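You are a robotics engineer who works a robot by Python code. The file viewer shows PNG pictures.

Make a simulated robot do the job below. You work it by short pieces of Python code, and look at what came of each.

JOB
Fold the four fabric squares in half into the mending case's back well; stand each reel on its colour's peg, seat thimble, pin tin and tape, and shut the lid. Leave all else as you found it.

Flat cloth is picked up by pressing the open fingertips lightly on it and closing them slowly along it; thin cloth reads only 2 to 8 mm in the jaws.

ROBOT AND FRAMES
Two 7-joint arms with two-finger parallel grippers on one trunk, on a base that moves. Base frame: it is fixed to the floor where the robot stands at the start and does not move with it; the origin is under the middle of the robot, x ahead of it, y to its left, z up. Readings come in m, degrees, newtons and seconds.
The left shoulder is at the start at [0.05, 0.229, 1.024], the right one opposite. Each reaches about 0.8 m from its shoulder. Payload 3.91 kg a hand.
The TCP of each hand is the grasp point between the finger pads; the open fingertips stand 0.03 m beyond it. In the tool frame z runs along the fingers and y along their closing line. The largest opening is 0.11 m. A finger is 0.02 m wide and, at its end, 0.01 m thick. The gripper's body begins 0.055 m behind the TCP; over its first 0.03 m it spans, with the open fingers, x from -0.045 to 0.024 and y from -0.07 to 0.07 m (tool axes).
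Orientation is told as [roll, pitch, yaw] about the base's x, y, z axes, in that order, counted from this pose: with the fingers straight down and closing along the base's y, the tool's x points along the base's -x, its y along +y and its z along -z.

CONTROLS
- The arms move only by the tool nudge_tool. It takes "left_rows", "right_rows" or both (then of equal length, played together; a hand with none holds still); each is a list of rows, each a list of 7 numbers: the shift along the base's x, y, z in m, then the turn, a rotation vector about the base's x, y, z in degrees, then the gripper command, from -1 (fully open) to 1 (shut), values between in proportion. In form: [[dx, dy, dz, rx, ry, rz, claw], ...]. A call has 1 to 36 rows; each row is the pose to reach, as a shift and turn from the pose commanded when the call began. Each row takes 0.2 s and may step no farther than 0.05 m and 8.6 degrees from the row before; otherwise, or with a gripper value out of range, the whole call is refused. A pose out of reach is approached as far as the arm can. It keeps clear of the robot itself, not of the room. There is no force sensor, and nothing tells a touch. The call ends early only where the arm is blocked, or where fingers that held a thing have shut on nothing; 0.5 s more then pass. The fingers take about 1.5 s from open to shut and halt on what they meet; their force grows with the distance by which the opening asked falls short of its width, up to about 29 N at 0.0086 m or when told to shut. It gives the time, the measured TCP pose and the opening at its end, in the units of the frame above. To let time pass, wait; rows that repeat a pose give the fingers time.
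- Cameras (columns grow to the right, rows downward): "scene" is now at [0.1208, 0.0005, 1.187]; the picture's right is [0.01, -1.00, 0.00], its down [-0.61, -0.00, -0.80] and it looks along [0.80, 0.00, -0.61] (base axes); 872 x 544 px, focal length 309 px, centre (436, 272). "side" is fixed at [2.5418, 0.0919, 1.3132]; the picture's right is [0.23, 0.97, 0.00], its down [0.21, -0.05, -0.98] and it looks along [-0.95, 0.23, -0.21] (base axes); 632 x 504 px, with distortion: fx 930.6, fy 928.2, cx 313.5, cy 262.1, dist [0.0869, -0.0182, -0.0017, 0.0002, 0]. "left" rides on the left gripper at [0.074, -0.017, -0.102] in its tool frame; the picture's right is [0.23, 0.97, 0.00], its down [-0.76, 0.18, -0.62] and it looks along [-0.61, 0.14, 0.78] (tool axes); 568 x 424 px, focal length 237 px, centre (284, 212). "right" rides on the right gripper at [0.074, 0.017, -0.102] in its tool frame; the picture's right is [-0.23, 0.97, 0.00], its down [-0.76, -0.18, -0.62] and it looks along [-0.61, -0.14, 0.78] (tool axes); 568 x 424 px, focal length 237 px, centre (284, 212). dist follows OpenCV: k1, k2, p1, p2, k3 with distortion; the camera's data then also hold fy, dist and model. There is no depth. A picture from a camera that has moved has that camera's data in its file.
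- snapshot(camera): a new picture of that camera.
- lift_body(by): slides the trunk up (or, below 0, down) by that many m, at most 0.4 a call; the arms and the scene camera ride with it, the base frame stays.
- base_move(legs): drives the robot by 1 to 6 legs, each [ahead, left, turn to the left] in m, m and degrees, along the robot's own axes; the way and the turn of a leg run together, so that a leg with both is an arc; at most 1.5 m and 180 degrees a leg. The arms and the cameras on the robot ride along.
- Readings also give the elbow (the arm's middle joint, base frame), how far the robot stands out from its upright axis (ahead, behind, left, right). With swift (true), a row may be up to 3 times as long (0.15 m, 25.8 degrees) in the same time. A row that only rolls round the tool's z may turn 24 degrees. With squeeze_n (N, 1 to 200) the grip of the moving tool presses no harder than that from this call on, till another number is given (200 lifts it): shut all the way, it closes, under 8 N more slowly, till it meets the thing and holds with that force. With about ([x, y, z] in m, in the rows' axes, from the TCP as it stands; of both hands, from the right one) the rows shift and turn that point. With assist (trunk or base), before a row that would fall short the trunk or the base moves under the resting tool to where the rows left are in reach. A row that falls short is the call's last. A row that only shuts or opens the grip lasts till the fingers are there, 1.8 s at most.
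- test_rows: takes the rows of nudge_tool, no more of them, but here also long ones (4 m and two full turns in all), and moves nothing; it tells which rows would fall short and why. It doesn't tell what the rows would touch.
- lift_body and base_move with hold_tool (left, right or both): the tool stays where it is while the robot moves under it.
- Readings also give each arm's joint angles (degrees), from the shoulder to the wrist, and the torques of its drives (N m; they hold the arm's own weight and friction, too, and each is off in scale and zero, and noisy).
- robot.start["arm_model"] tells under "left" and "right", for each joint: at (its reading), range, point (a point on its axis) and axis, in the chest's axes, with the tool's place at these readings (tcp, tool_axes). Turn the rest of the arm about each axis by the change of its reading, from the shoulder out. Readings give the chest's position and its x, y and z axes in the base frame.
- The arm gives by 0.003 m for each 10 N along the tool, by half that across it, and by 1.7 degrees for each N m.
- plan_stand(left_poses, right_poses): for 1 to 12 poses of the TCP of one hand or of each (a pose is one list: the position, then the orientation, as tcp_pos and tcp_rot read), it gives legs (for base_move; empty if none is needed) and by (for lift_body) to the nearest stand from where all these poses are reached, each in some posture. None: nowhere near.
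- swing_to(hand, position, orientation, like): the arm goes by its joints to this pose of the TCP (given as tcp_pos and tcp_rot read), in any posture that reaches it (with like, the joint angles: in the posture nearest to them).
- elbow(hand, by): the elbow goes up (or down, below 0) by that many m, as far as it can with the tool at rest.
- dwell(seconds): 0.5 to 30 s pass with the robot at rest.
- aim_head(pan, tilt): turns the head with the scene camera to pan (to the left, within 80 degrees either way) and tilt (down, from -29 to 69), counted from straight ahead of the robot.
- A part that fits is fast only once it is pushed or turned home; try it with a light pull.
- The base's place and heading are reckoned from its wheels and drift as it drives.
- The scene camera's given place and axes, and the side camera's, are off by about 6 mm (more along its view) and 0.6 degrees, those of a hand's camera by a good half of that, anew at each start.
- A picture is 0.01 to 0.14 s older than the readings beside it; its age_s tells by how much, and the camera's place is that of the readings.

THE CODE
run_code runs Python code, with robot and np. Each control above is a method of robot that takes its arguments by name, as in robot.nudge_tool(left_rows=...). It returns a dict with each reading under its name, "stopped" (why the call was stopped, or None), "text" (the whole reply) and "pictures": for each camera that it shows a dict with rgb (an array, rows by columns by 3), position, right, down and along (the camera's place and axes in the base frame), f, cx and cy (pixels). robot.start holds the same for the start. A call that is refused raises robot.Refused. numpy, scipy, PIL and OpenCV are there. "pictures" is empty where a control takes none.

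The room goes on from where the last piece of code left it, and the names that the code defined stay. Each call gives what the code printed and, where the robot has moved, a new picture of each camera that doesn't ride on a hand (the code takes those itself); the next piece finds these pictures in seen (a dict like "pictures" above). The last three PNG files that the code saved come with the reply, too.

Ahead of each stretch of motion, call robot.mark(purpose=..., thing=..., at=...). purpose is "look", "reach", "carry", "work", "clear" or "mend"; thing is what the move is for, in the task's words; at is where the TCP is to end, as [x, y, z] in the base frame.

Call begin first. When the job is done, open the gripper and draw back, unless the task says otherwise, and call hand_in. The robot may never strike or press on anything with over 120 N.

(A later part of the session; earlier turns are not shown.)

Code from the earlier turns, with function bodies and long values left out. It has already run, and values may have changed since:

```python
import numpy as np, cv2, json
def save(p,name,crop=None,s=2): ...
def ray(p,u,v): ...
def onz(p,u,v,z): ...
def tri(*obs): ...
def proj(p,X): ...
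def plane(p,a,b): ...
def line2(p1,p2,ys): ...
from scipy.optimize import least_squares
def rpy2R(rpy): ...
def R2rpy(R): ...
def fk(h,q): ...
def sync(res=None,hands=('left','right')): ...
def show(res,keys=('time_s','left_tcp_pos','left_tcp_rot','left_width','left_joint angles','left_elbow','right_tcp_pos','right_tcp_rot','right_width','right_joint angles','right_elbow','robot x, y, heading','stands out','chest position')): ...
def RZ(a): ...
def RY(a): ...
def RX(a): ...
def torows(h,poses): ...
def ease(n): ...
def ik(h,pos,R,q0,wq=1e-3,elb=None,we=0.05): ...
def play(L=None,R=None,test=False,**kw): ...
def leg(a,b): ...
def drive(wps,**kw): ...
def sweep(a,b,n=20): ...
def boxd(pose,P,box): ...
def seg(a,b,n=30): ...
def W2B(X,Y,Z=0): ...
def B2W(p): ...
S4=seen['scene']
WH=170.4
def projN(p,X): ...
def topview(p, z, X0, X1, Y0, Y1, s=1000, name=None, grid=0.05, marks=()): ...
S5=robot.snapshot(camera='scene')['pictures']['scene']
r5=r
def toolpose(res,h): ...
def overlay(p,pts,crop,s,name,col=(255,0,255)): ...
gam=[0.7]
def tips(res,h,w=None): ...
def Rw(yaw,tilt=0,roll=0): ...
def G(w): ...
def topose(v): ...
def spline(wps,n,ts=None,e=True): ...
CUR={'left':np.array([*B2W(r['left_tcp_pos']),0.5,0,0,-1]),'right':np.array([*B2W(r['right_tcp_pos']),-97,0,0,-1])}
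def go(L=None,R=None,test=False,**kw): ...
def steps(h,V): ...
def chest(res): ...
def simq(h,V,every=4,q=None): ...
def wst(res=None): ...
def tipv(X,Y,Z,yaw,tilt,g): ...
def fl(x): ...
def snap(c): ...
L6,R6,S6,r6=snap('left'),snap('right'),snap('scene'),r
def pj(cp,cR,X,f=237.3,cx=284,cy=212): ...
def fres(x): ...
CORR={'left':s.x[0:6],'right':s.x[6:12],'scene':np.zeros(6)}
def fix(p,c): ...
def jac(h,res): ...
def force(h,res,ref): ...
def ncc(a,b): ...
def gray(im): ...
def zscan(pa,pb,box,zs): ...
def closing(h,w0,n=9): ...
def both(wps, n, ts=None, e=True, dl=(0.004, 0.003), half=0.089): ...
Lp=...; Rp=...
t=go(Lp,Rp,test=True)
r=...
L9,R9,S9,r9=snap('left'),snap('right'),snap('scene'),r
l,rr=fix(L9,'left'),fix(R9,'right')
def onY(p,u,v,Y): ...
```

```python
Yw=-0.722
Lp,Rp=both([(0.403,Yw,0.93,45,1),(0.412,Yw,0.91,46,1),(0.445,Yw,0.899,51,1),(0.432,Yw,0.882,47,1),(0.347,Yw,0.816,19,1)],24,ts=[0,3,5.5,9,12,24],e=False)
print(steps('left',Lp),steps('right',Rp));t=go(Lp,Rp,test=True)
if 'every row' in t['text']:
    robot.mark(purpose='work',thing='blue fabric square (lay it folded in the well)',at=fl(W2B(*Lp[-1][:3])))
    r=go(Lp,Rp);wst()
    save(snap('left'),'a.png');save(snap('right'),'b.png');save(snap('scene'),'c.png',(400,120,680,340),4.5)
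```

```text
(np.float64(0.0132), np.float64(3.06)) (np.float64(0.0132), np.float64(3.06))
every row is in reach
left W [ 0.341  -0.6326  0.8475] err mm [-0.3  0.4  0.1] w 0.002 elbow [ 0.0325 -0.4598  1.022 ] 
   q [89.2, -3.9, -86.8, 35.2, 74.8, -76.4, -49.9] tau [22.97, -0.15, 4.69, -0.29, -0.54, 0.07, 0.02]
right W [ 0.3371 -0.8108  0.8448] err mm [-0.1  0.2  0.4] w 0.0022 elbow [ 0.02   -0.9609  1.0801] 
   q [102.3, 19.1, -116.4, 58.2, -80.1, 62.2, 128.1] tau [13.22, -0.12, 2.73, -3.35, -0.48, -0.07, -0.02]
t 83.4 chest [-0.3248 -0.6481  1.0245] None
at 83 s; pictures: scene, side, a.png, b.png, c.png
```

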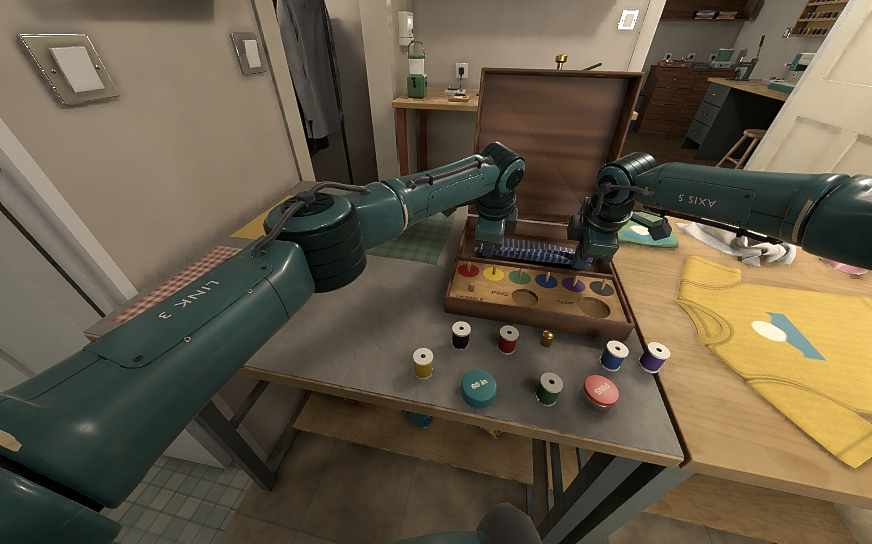

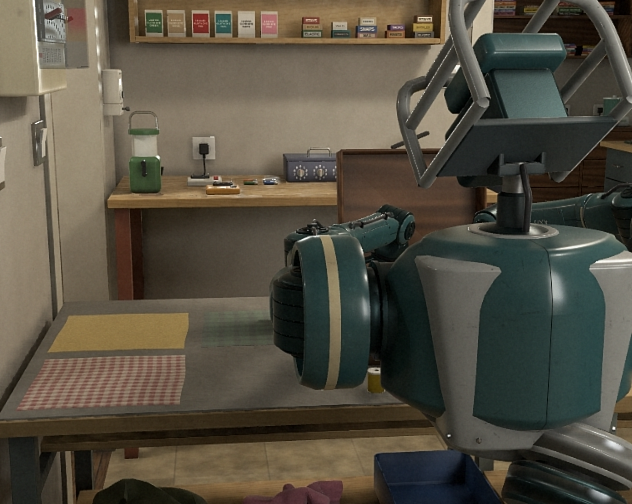

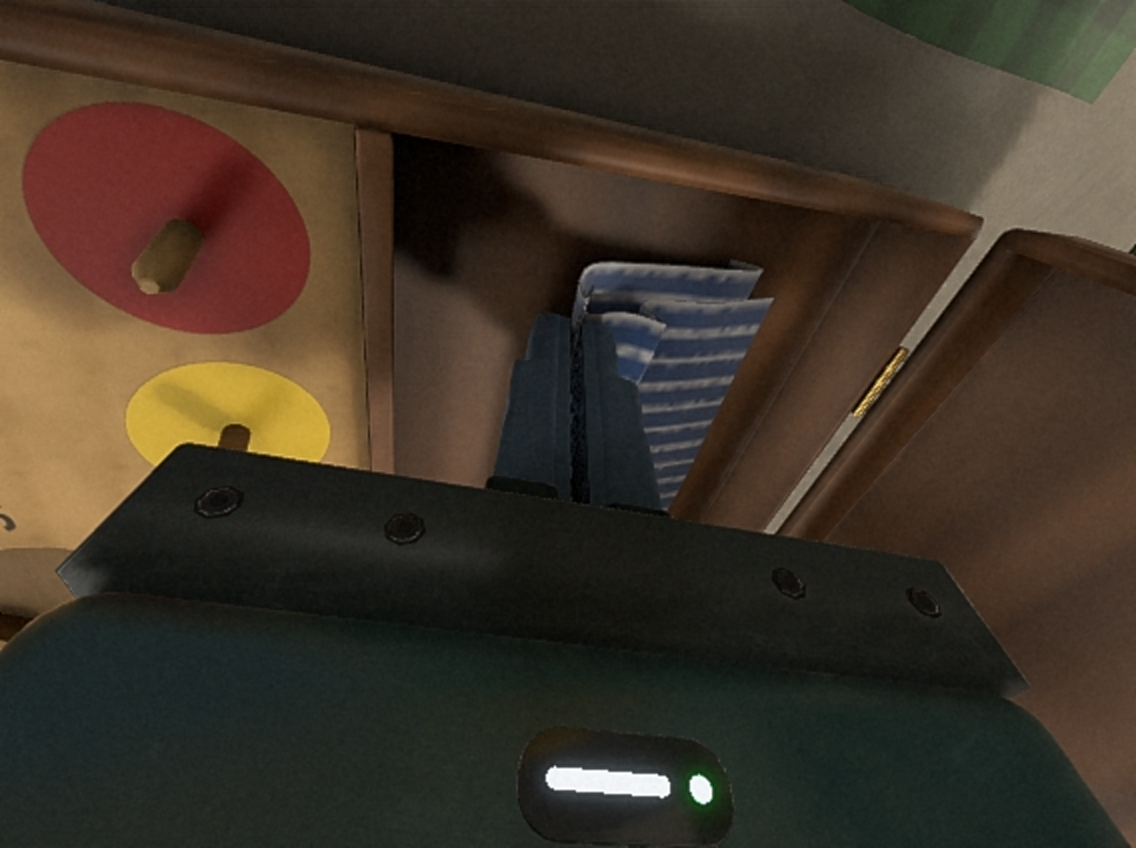

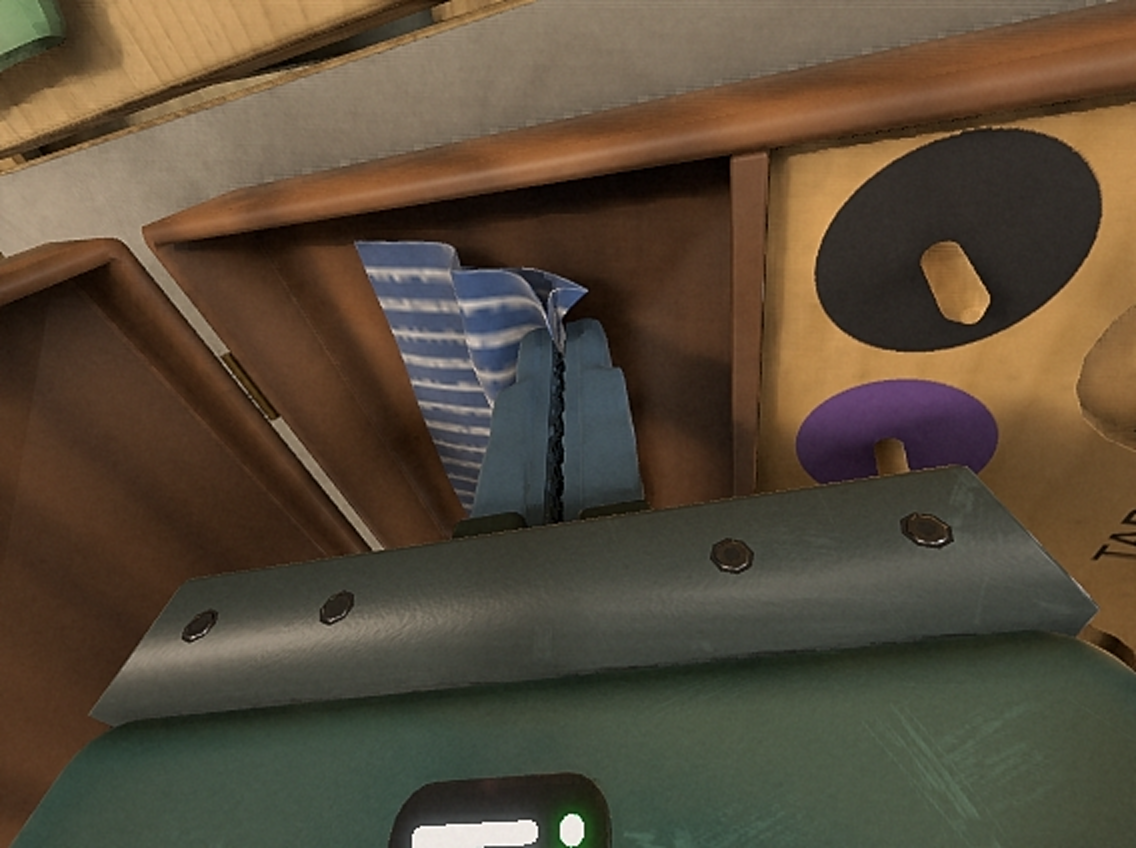

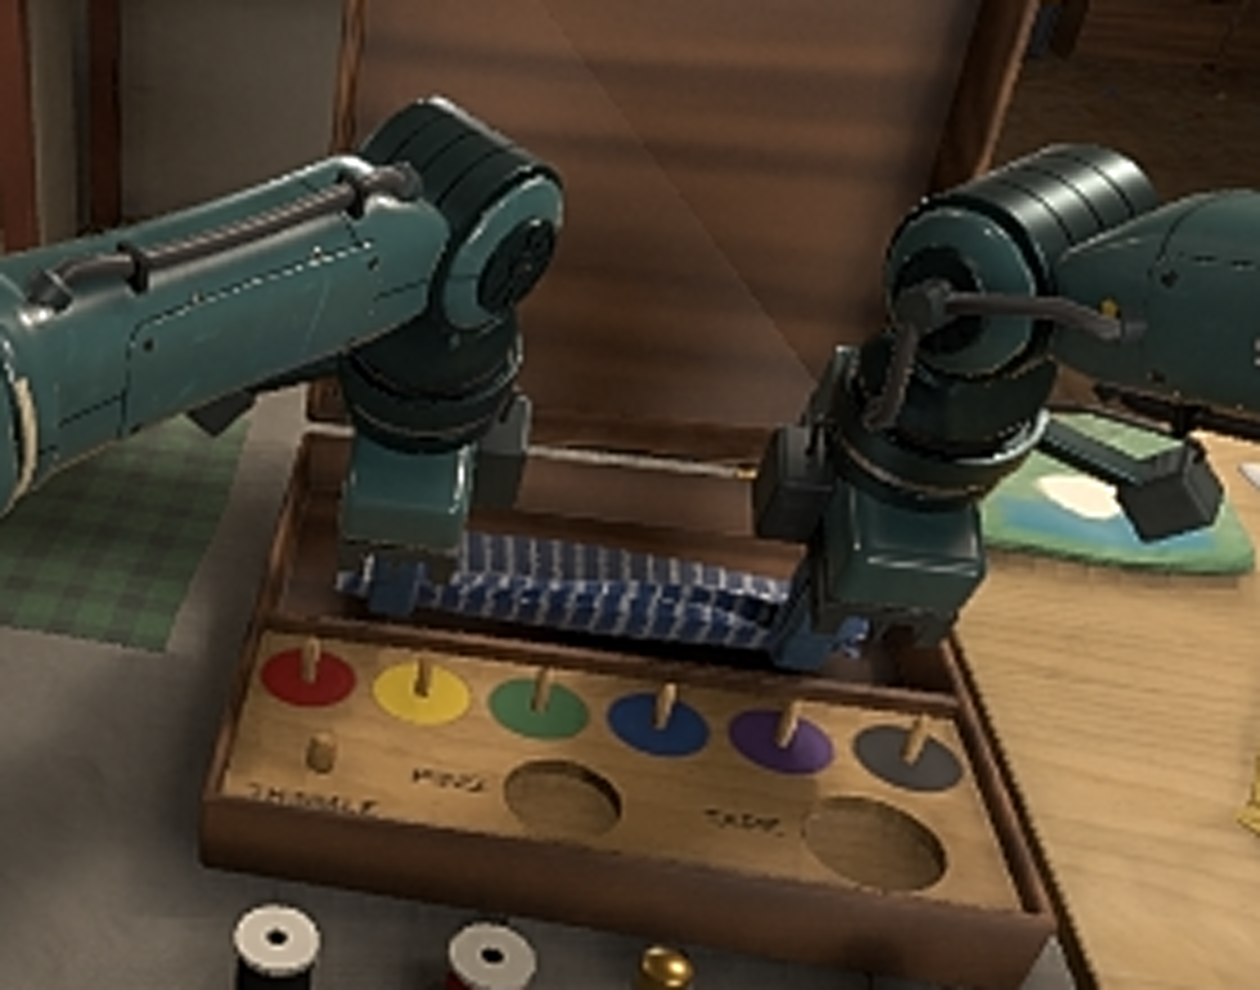

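```python
L10,R10,r10=snap('left'),snap('right'),r
gam[0]=0.65
overlay(L10,[],(240,110,410,265),7,'a.png');overlay(R10,[],(160,100,330,265),7,'b.png');overlay(snap('scene'),[],(460,225,610,280),9,'c.png')
l,rr=fix(L10,'left'),fix(R10,'right')
print(B2W(onz(l,382,134.5,0.809)),B2W(onz(l,387,149,0.812)),B2W(onz(rr,177.5,120.5,0.806)),'divider',B2W(onz(l,196,70,0.838)),B2W(onz(rr,365,80,0.834)))
```

```text
[ 0.421  -0.6051  0.809 ] [ 0.429  -0.6141  0.812 ] [ 0.4188 -0.8496  0.806 ] divider [ 0.2969 -0.5802  0.838 ] [ 0.2968 -0.862   0.834 ]
at 83 s; pictures: a.png, b.png, c.png
```

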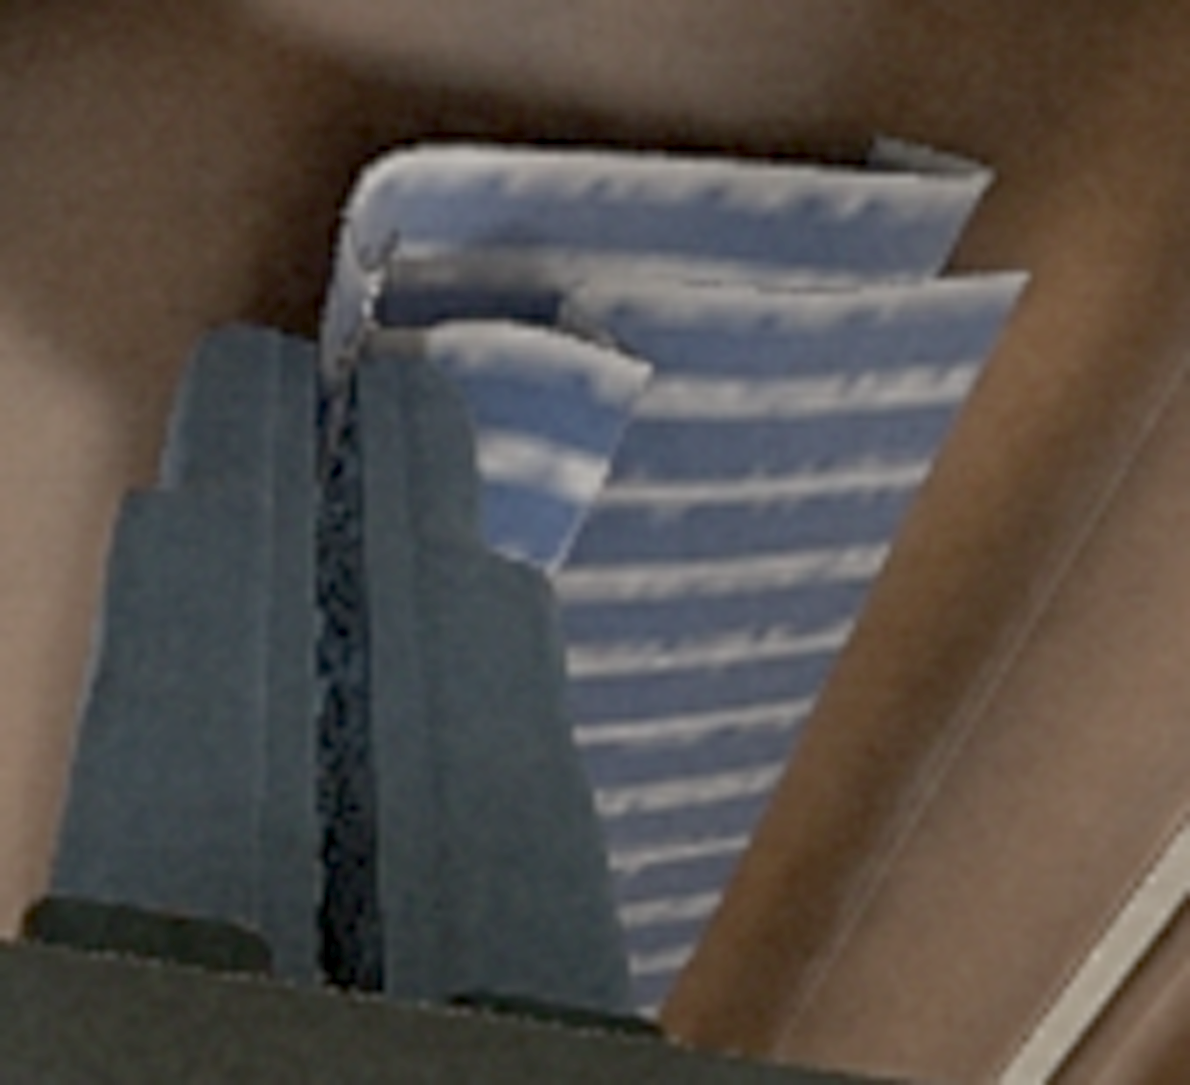

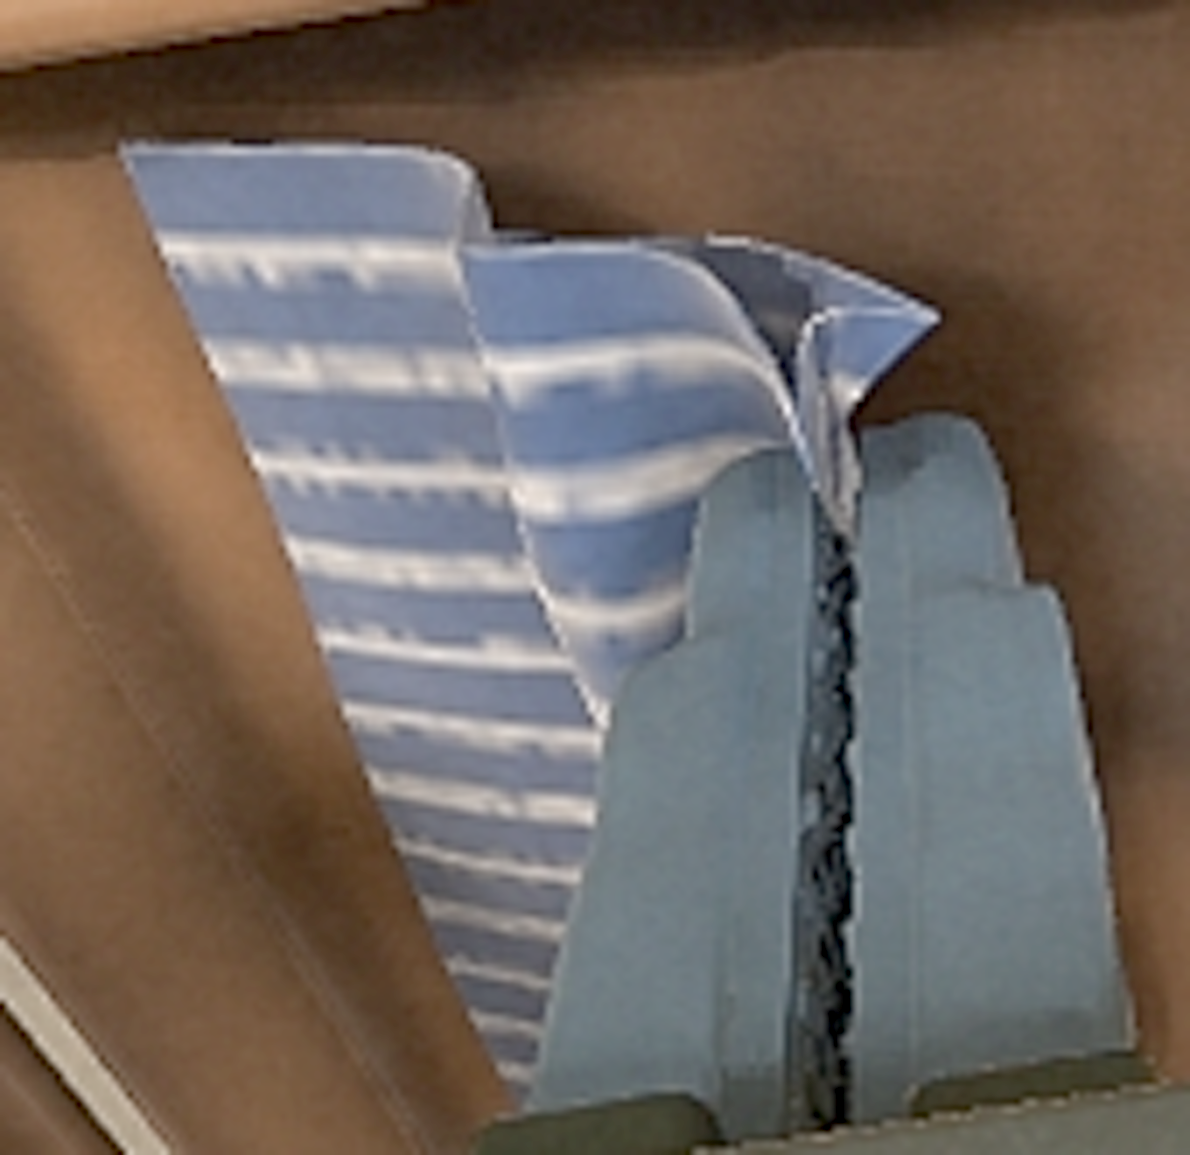

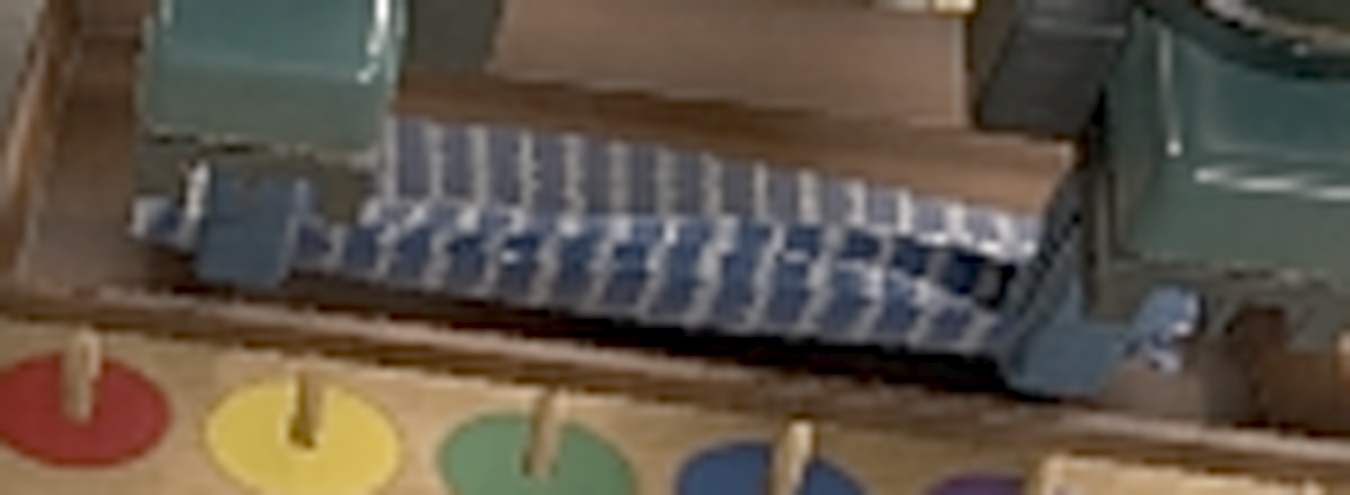

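```python
Lp,Rp=both([(0.328,Yw,0.818,22,1)],5,dl=(0.001,0.003))
r=go(Lp,Rp);wst()
overlay(snap('left'),[],(180,90,420,265),5,'a.png');overlay(snap('right'),[],(150,90,390,265),5,'b.png');overlay(snap('scene'),[],(460,225,610,280),9,'c.png')
```

```text
left W [ 0.3182 -0.6329  0.8486] err mm [ 0.4  0.1 -0.2] w 0.002 elbow [ 0.0357 -0.4186  1.027 ] 
   q [90.8, 3.6, -91.3, 52.8, 74.5, -75.2, -38.8] tau [22.6, -0.54, 6.48, -1.02, -0.49, -0.11, 0.0]
right W [ 0.3165 -0.8114  0.8462] err mm [-0.2 -0.4  0.4] w 0.0022 elbow [ 0.0093 -0.9819  1.0969] 
   q [106.5, 23.1, -120.4, 69.8, -83.1, 57.6, 136.1] tau [12.68, -0.48, 3.47, -3.96, -0.46, 0.16, -0.05]
t 84.8 chest [-0.3248 -0.6481  1.0235] None
at 85 s; pictures: scene, side, a.png, b.png, c.png
```

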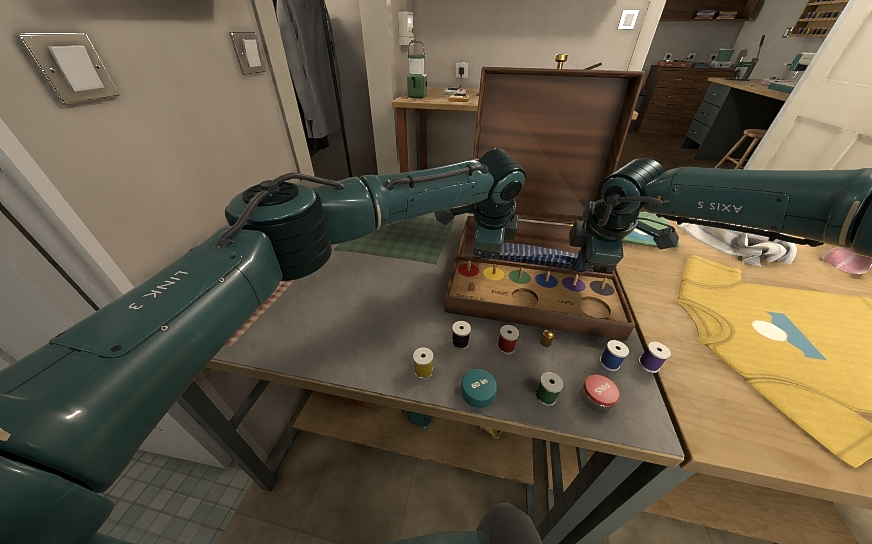

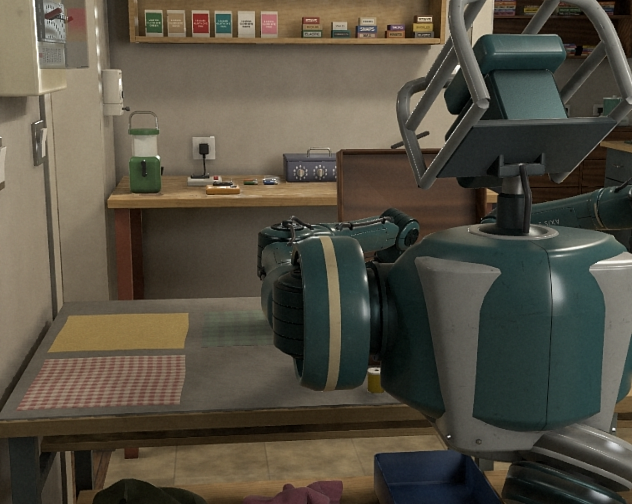

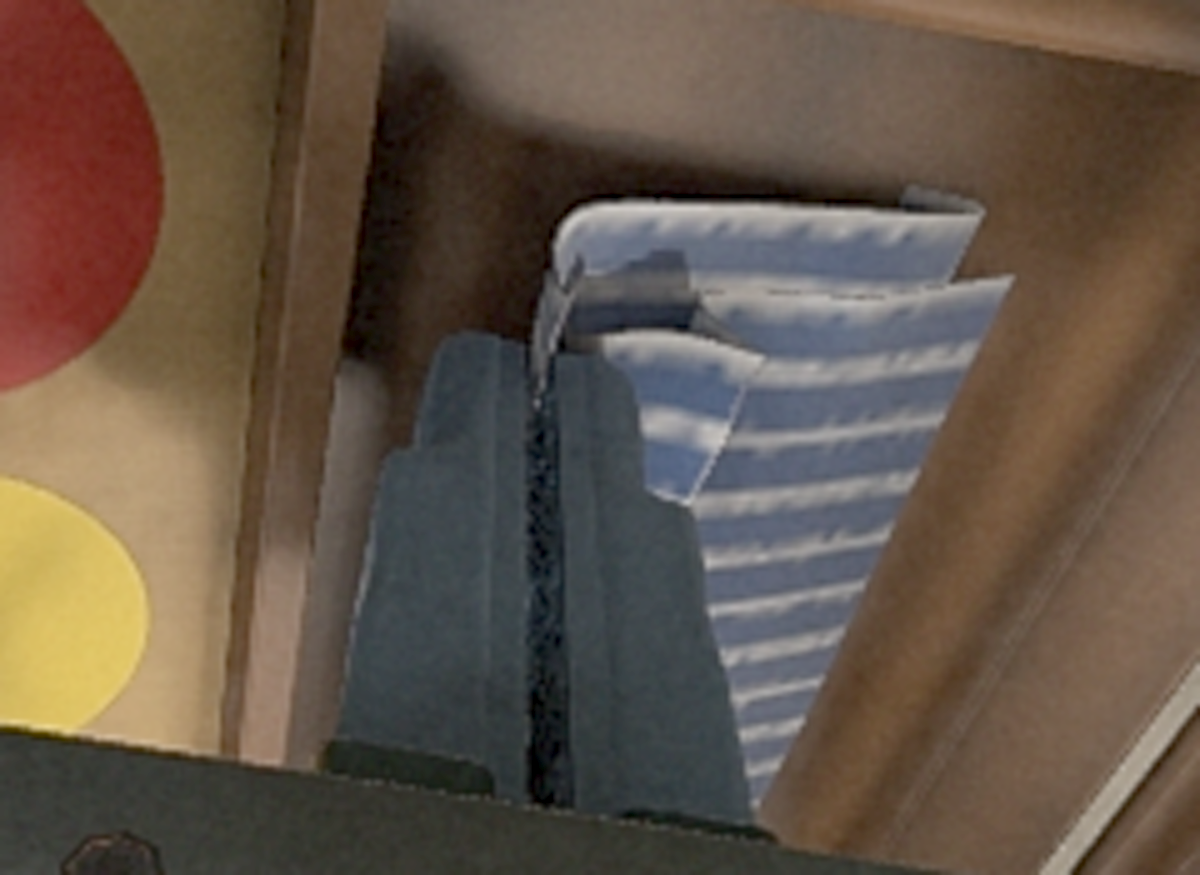

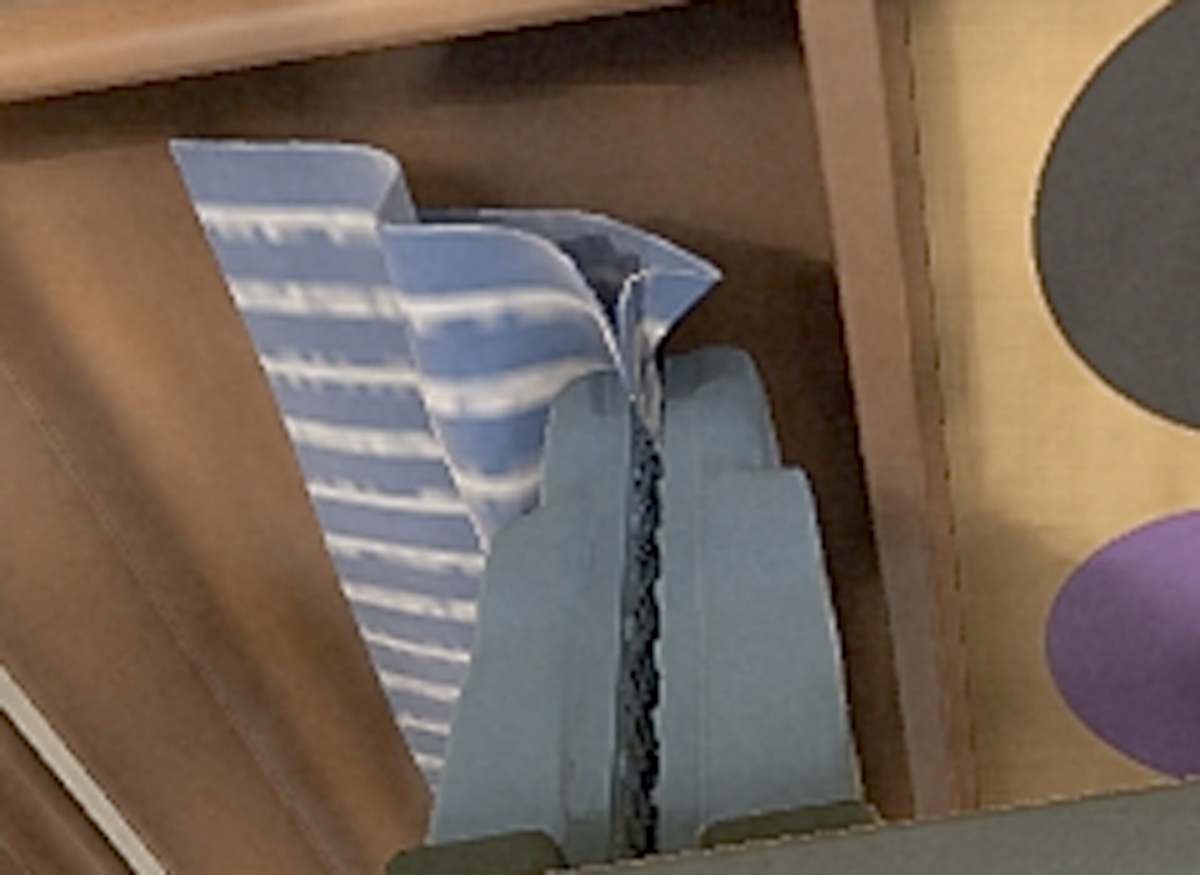

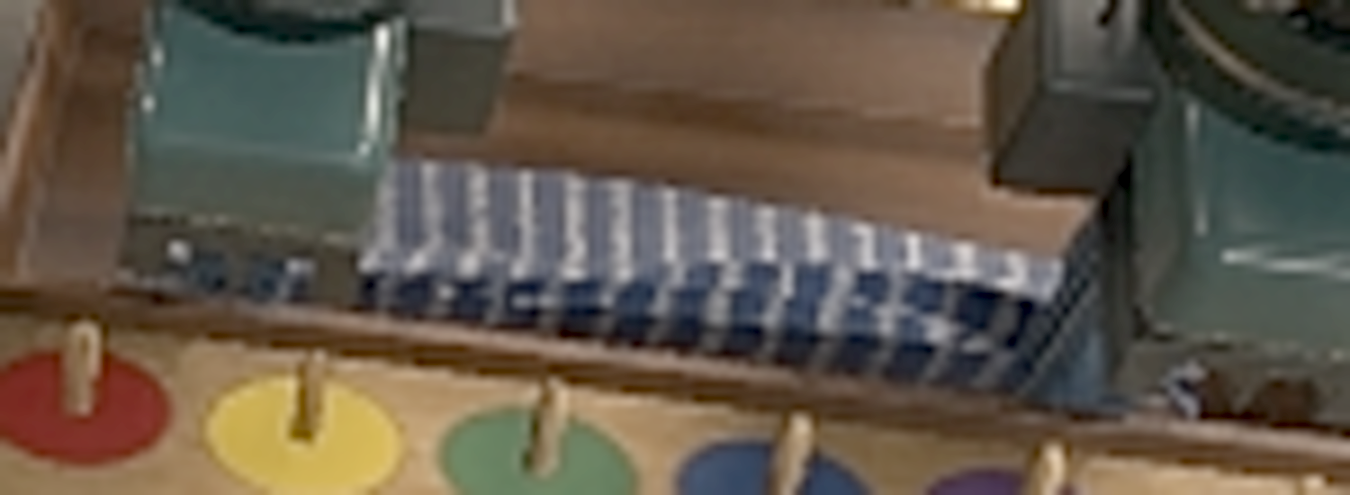

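```python
Lp,Rp=both([(0.36,Yw,0.885,32,1),(0.41,Yw,0.92,46,1),(0.445,Yw,0.908,54,1)],14,dl=(0.001,0.003))
print(steps('left',Lp),steps('right',Rp));t=go(Lp,Rp,test=True)
if 'every row' in t['text']:
    robot.mark(purpose='mend',thing='blue fabric square (lay it again without the wave)',at=fl(W2B(*Lp[-1][:3])))
    r=go(Lp,Rp);wst()
    overlay(snap('left'),[],(130,50,400,265),4.5,'a.png');overlay(snap('right'),[],(170,50,440,265),4.5,'b.png');overlay(snap('scene'),[],(450,170,620,280),8,'c.png')
```

```text
(np.float64(0.0144), np.float64(3.6)) (np.float64(0.0144), np.float64(3.6))
every row is in reach
left W [ 0.4223 -0.633   0.9289] err mm [0.5 0.  0.3] w 0.002 elbow [ 0.0342 -0.4442  1.0441] 
   q [94.0, -1.0, -95.9, 41.8, 54.1, -52.5, -32.1] tau [22.83, 0.4, 5.85, -1.66, -0.76, 0.16, 0.03]
right W [ 0.4212 -0.8102  0.9257] err mm [0.5 0.8 0.1] w 0.0022 elbow [ 0.0154 -0.9636  1.096 ] 
   q [106.0, 19.4, -119.9, 61.0, -111.8, 38.8, 152.4] tau [13.5, 0.08, 3.07, -4.43, -0.56, -0.03, -0.01]
t 88.0 chest [-0.3245 -0.6482  1.0239] None
at 89 s; pictures: scene, side, a.png, b.png, c.png
```

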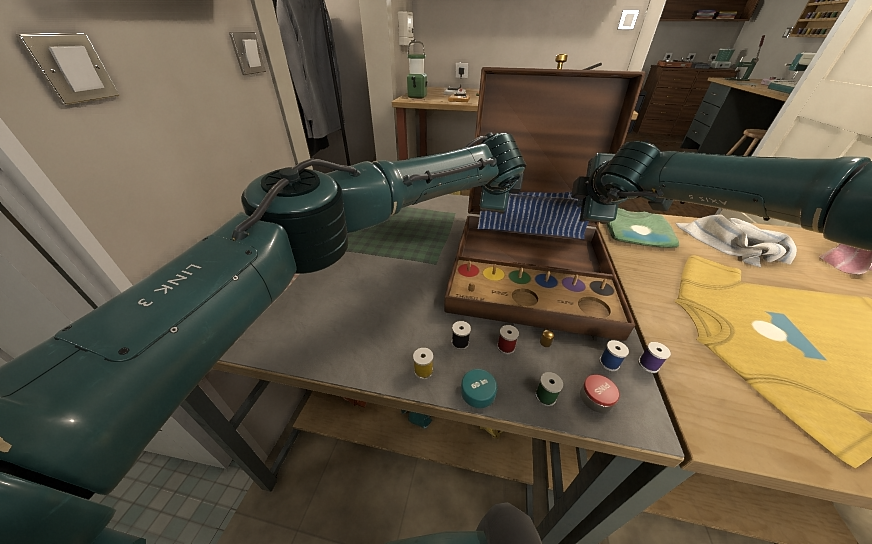

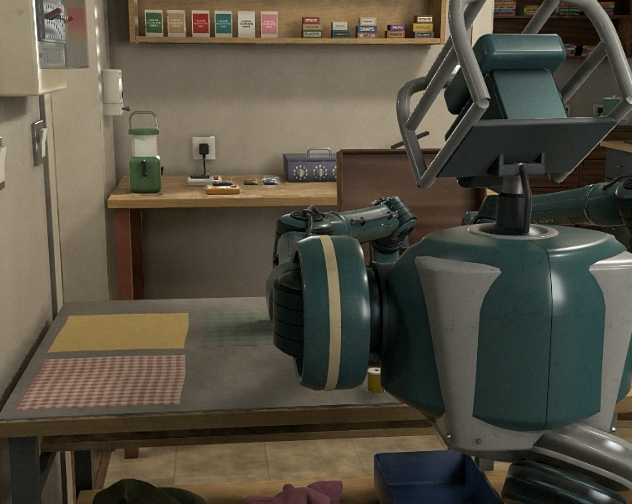

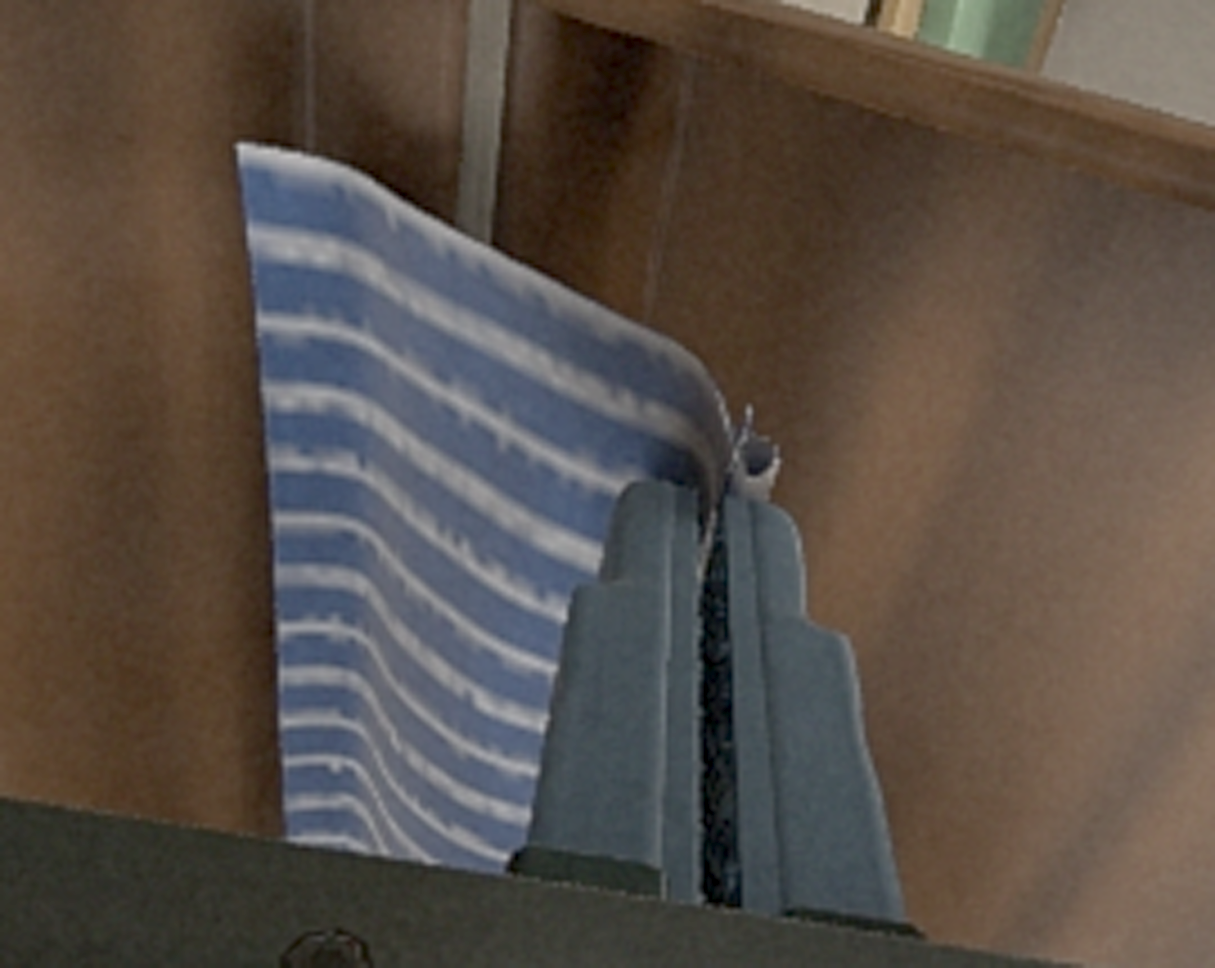

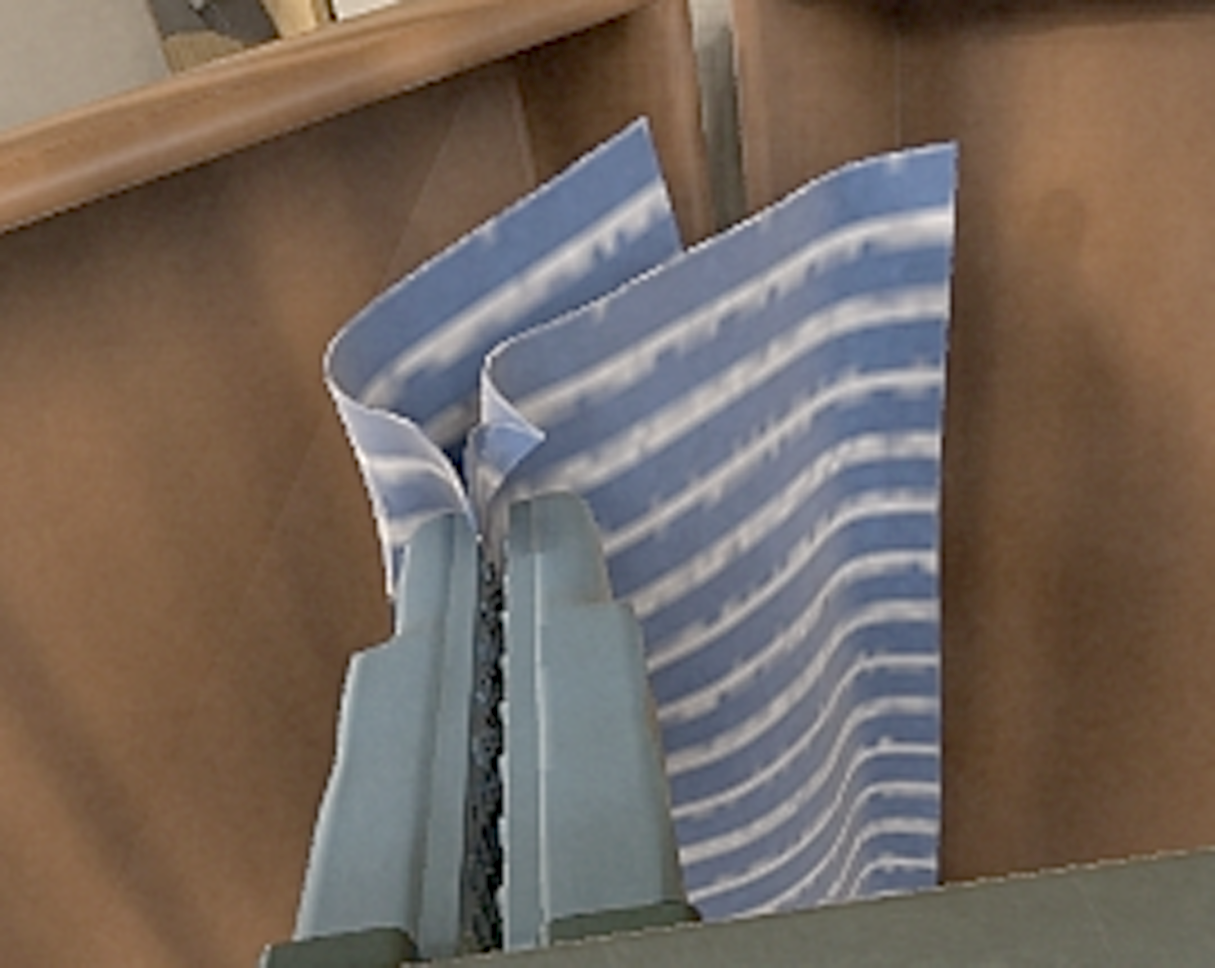

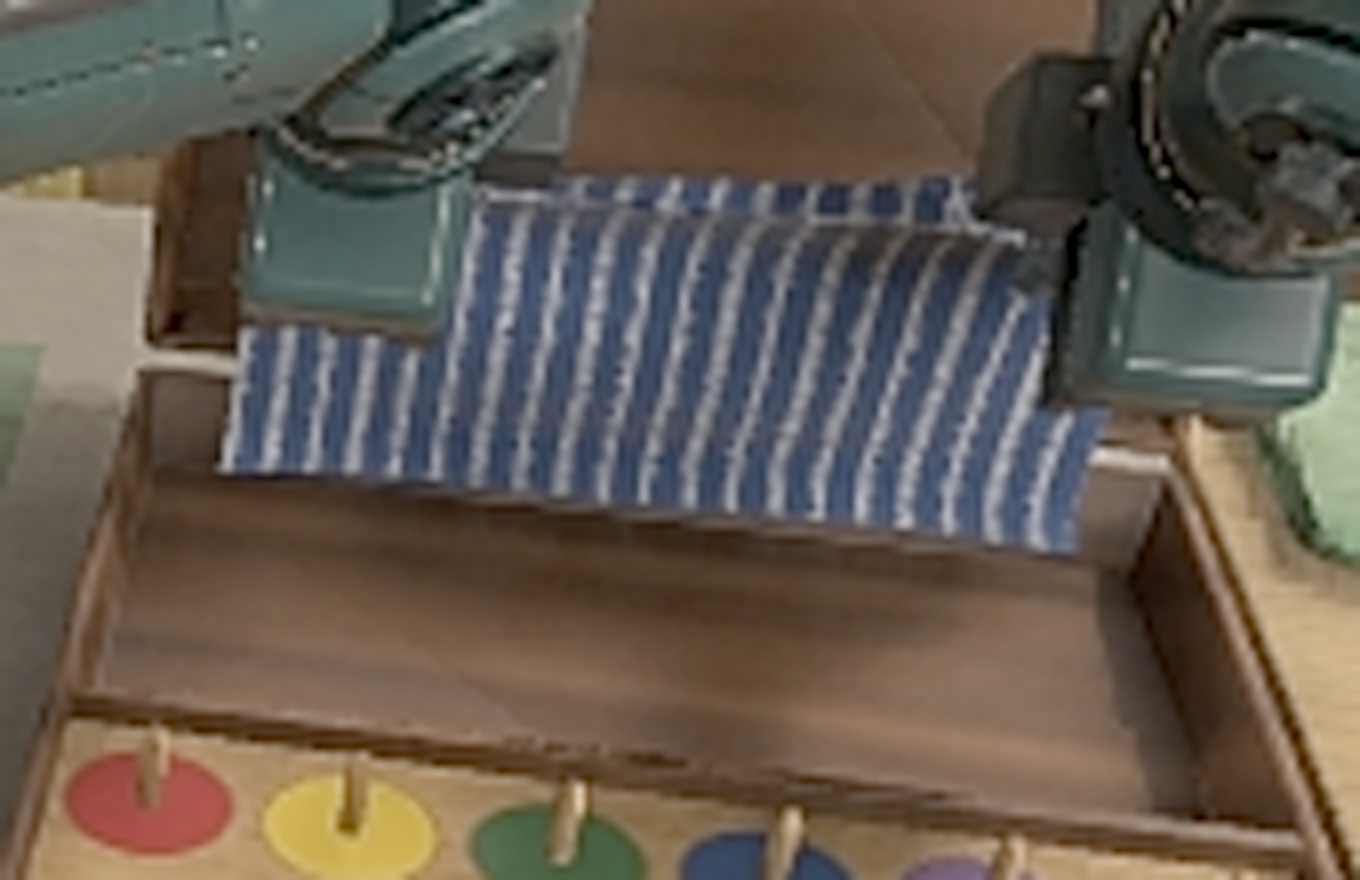

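```python
L11,R11,S11,r11=snap('left'),snap('right'),snap('scene'),r
tl,Ql=toolpose(r6,'left');tr,Qr=toolpose(r6,'right');t5,Q5=toolpose(r5,'right')
def near_sign(Q): return -np.sign((RZ(-WH)@Q[:,1])[0])
obsS=[]
sl,sr=near_sign(Ql),near_sign(Qr);w=0.0609+0.003
# far finger inner tip edge corners (left hand), far finger inner (right hand)
dl_=np.array([-0.003,0,-0.002]);dr_=np.array([0.002,0,0.002])
obsS+=[(S6,B2W(tl+Ql@[0.01,-sl*w/2,0.03])+dl_,260+357/8,250+186/8),(S6,B2W(tl+Ql@[-0.01,-sl*w/2,0.03])+dl_,260+432/8,250+197/8)]
obsS+=[(S6,B2W(tr+Qr@[-0.01,-sr*w/2,0.03])+dr_,260+1125/8,250+273/8),(S6,B2W(tr+Qr@[0.01,-sr*w/2,0.03])+dr_,260+1203/8,250+283/8)]
obsS+=[(S5,B2W(t5+Q5@[0.01,0.0565,0.03]),752+213/6,320+553/6),(S5,B2W(t5+Q5@[-0.01,0.0565,0.03]),752+380/6,320+597/6)]
def sw(X,Y,z): return proj(S5,W2B(X,Y,z))
for (X,Y),P3 in [((0.029,-0.288),[0.0325,-0.2886,0.801]),((0.267,-0.290),[0.272,-0.2921,0.801]),((0.026,-0.523),[0.032,-0.5265,0.801]),((0.262,-0.526),[0.270,-0.530,0.801])]:
    obsS.append((S5,np.array(P3),*sw(X,Y,0.802)))
obsS+=[(S5,np.array([0.466,-0.5776,0.836]),430+207/5.5,195+115/5.5),(S5,np.array([0.467,-0.870,0.836]),430+915/5.5,195+188/5.5),(S5,np.array([0.295,-0.5802,0.836]),430+163/5.5,195+329/5.5),(S5,np.array([0.298,-0.862,0.836]),430+1000/5.5,195+437/5.5)]
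def fs(k):
    CORR['scene']=k;e=[]
    for p,X,u,v in obsS: e+=list((proj(fix(p,'scene'),W2B(*X))-[u,v])/1.0)
    return e+list(k[:3]/0.006)+list(k[3:]/np.radians(0.6))
s=least_squares(fs,np.zeros(6),loss='soft_l1');CORR['scene']=s.x;print(s.x,np.array(s.fun).round(1))
l,rr,ss=fix(L11,'left'),fix(R11,'right'),fix(S11,'scene')
X,e=tri((l,130+237/4.5,50+143/4.5),(ss,450+220/8,170+468/8));print(B2W(X),e)
X,e=tri((rr,170+957/4.5,50+143/4.5),(ss,450+1078/8,170+551/8));print(B2W(X),e)
print(onY(rr,170+645/4.5,50+118/4.5,-0.848))
```

```text
[ 0.0014 -0.0051 -0.003  -0.0048  0.0087  0.0023] [-0.5  0.1  0.1  0.2 -0.6 -0.7  0.8 -0.5 -1.3 -0.2  0.5  0.1 -0.9  0.8 -1.1  0.3  0.5 -1.4 -0.6 -0.7  2.   0.9  1.7  0.1  1.3  2.3  0.3 -0.1  0.2 -0.8 -0.5
 -0.5  0.8  0.2]
[ 0.4321 -0.6023  0.8275] [0.0027, 0.0027]
[ 0.4391 -0.8399  0.8237] [0.0003, 0.0003]
[ 0.4875 -0.848   0.8393]
at 89 s; pictures: none, as the robot has not moved
```

```python
Lp,Rp=both([(0.441,Yw,0.890,51,1),(0.41,Yw,0.883,42,1),(0.378,Yw,0.868,33,1),(0.349,Yw,0.843,24,1),(0.331,Yw,0.816,18,1)],20,ts=[0,3,7,11,15.5,20],e=False,dl=(0.001,0.003))
print(steps('left',Lp),steps('right',Rp));t=go(Lp,Rp,test=True)
if 'every row' in t['text']:
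    r=go(Lp,Rp);wst()
    overlay(snap('left'),[],(180,90,430,265),5,'a.png');overlay(snap('right'),[],(130,90,380,265),5,'b.png');overlay(snap('scene'),[],(460,215,610,280),9,'c.png')
```

```text
(np.float64(0.0086), np.float64(2.53)) (np.float64(0.0086), np.float64(2.53))
every row is in reach
left W [ 0.323  -0.6327  0.8478] err mm [0.3 0.3 0.3] w 0.002 elbow [ 0.0348 -0.4371  1.024 ] 
   q [90.1, 0.2, -88.8, 44.5, 76.7, -77.7, -44.9] tau [22.54, -0.49, 5.6, -0.46, -0.64, 0.0, 0.08]
right W [ 0.3218 -0.8111  0.8452] err mm [ 0.  -0.1  0.7] w 0.0022 elbow [ 0.0158 -0.9726  1.081 ] 
   q [102.9, 21.4, -115.0, 63.0, -81.9, 64.1, 130.9] tau [13.56, 0.18, 3.18, -3.04, -0.54, -0.03, 0.05]
t 93.2 chest [-0.3247 -0.6481  1.0231] None
at 93 s; pictures: scene, side, a.png, b.png, c.png
```

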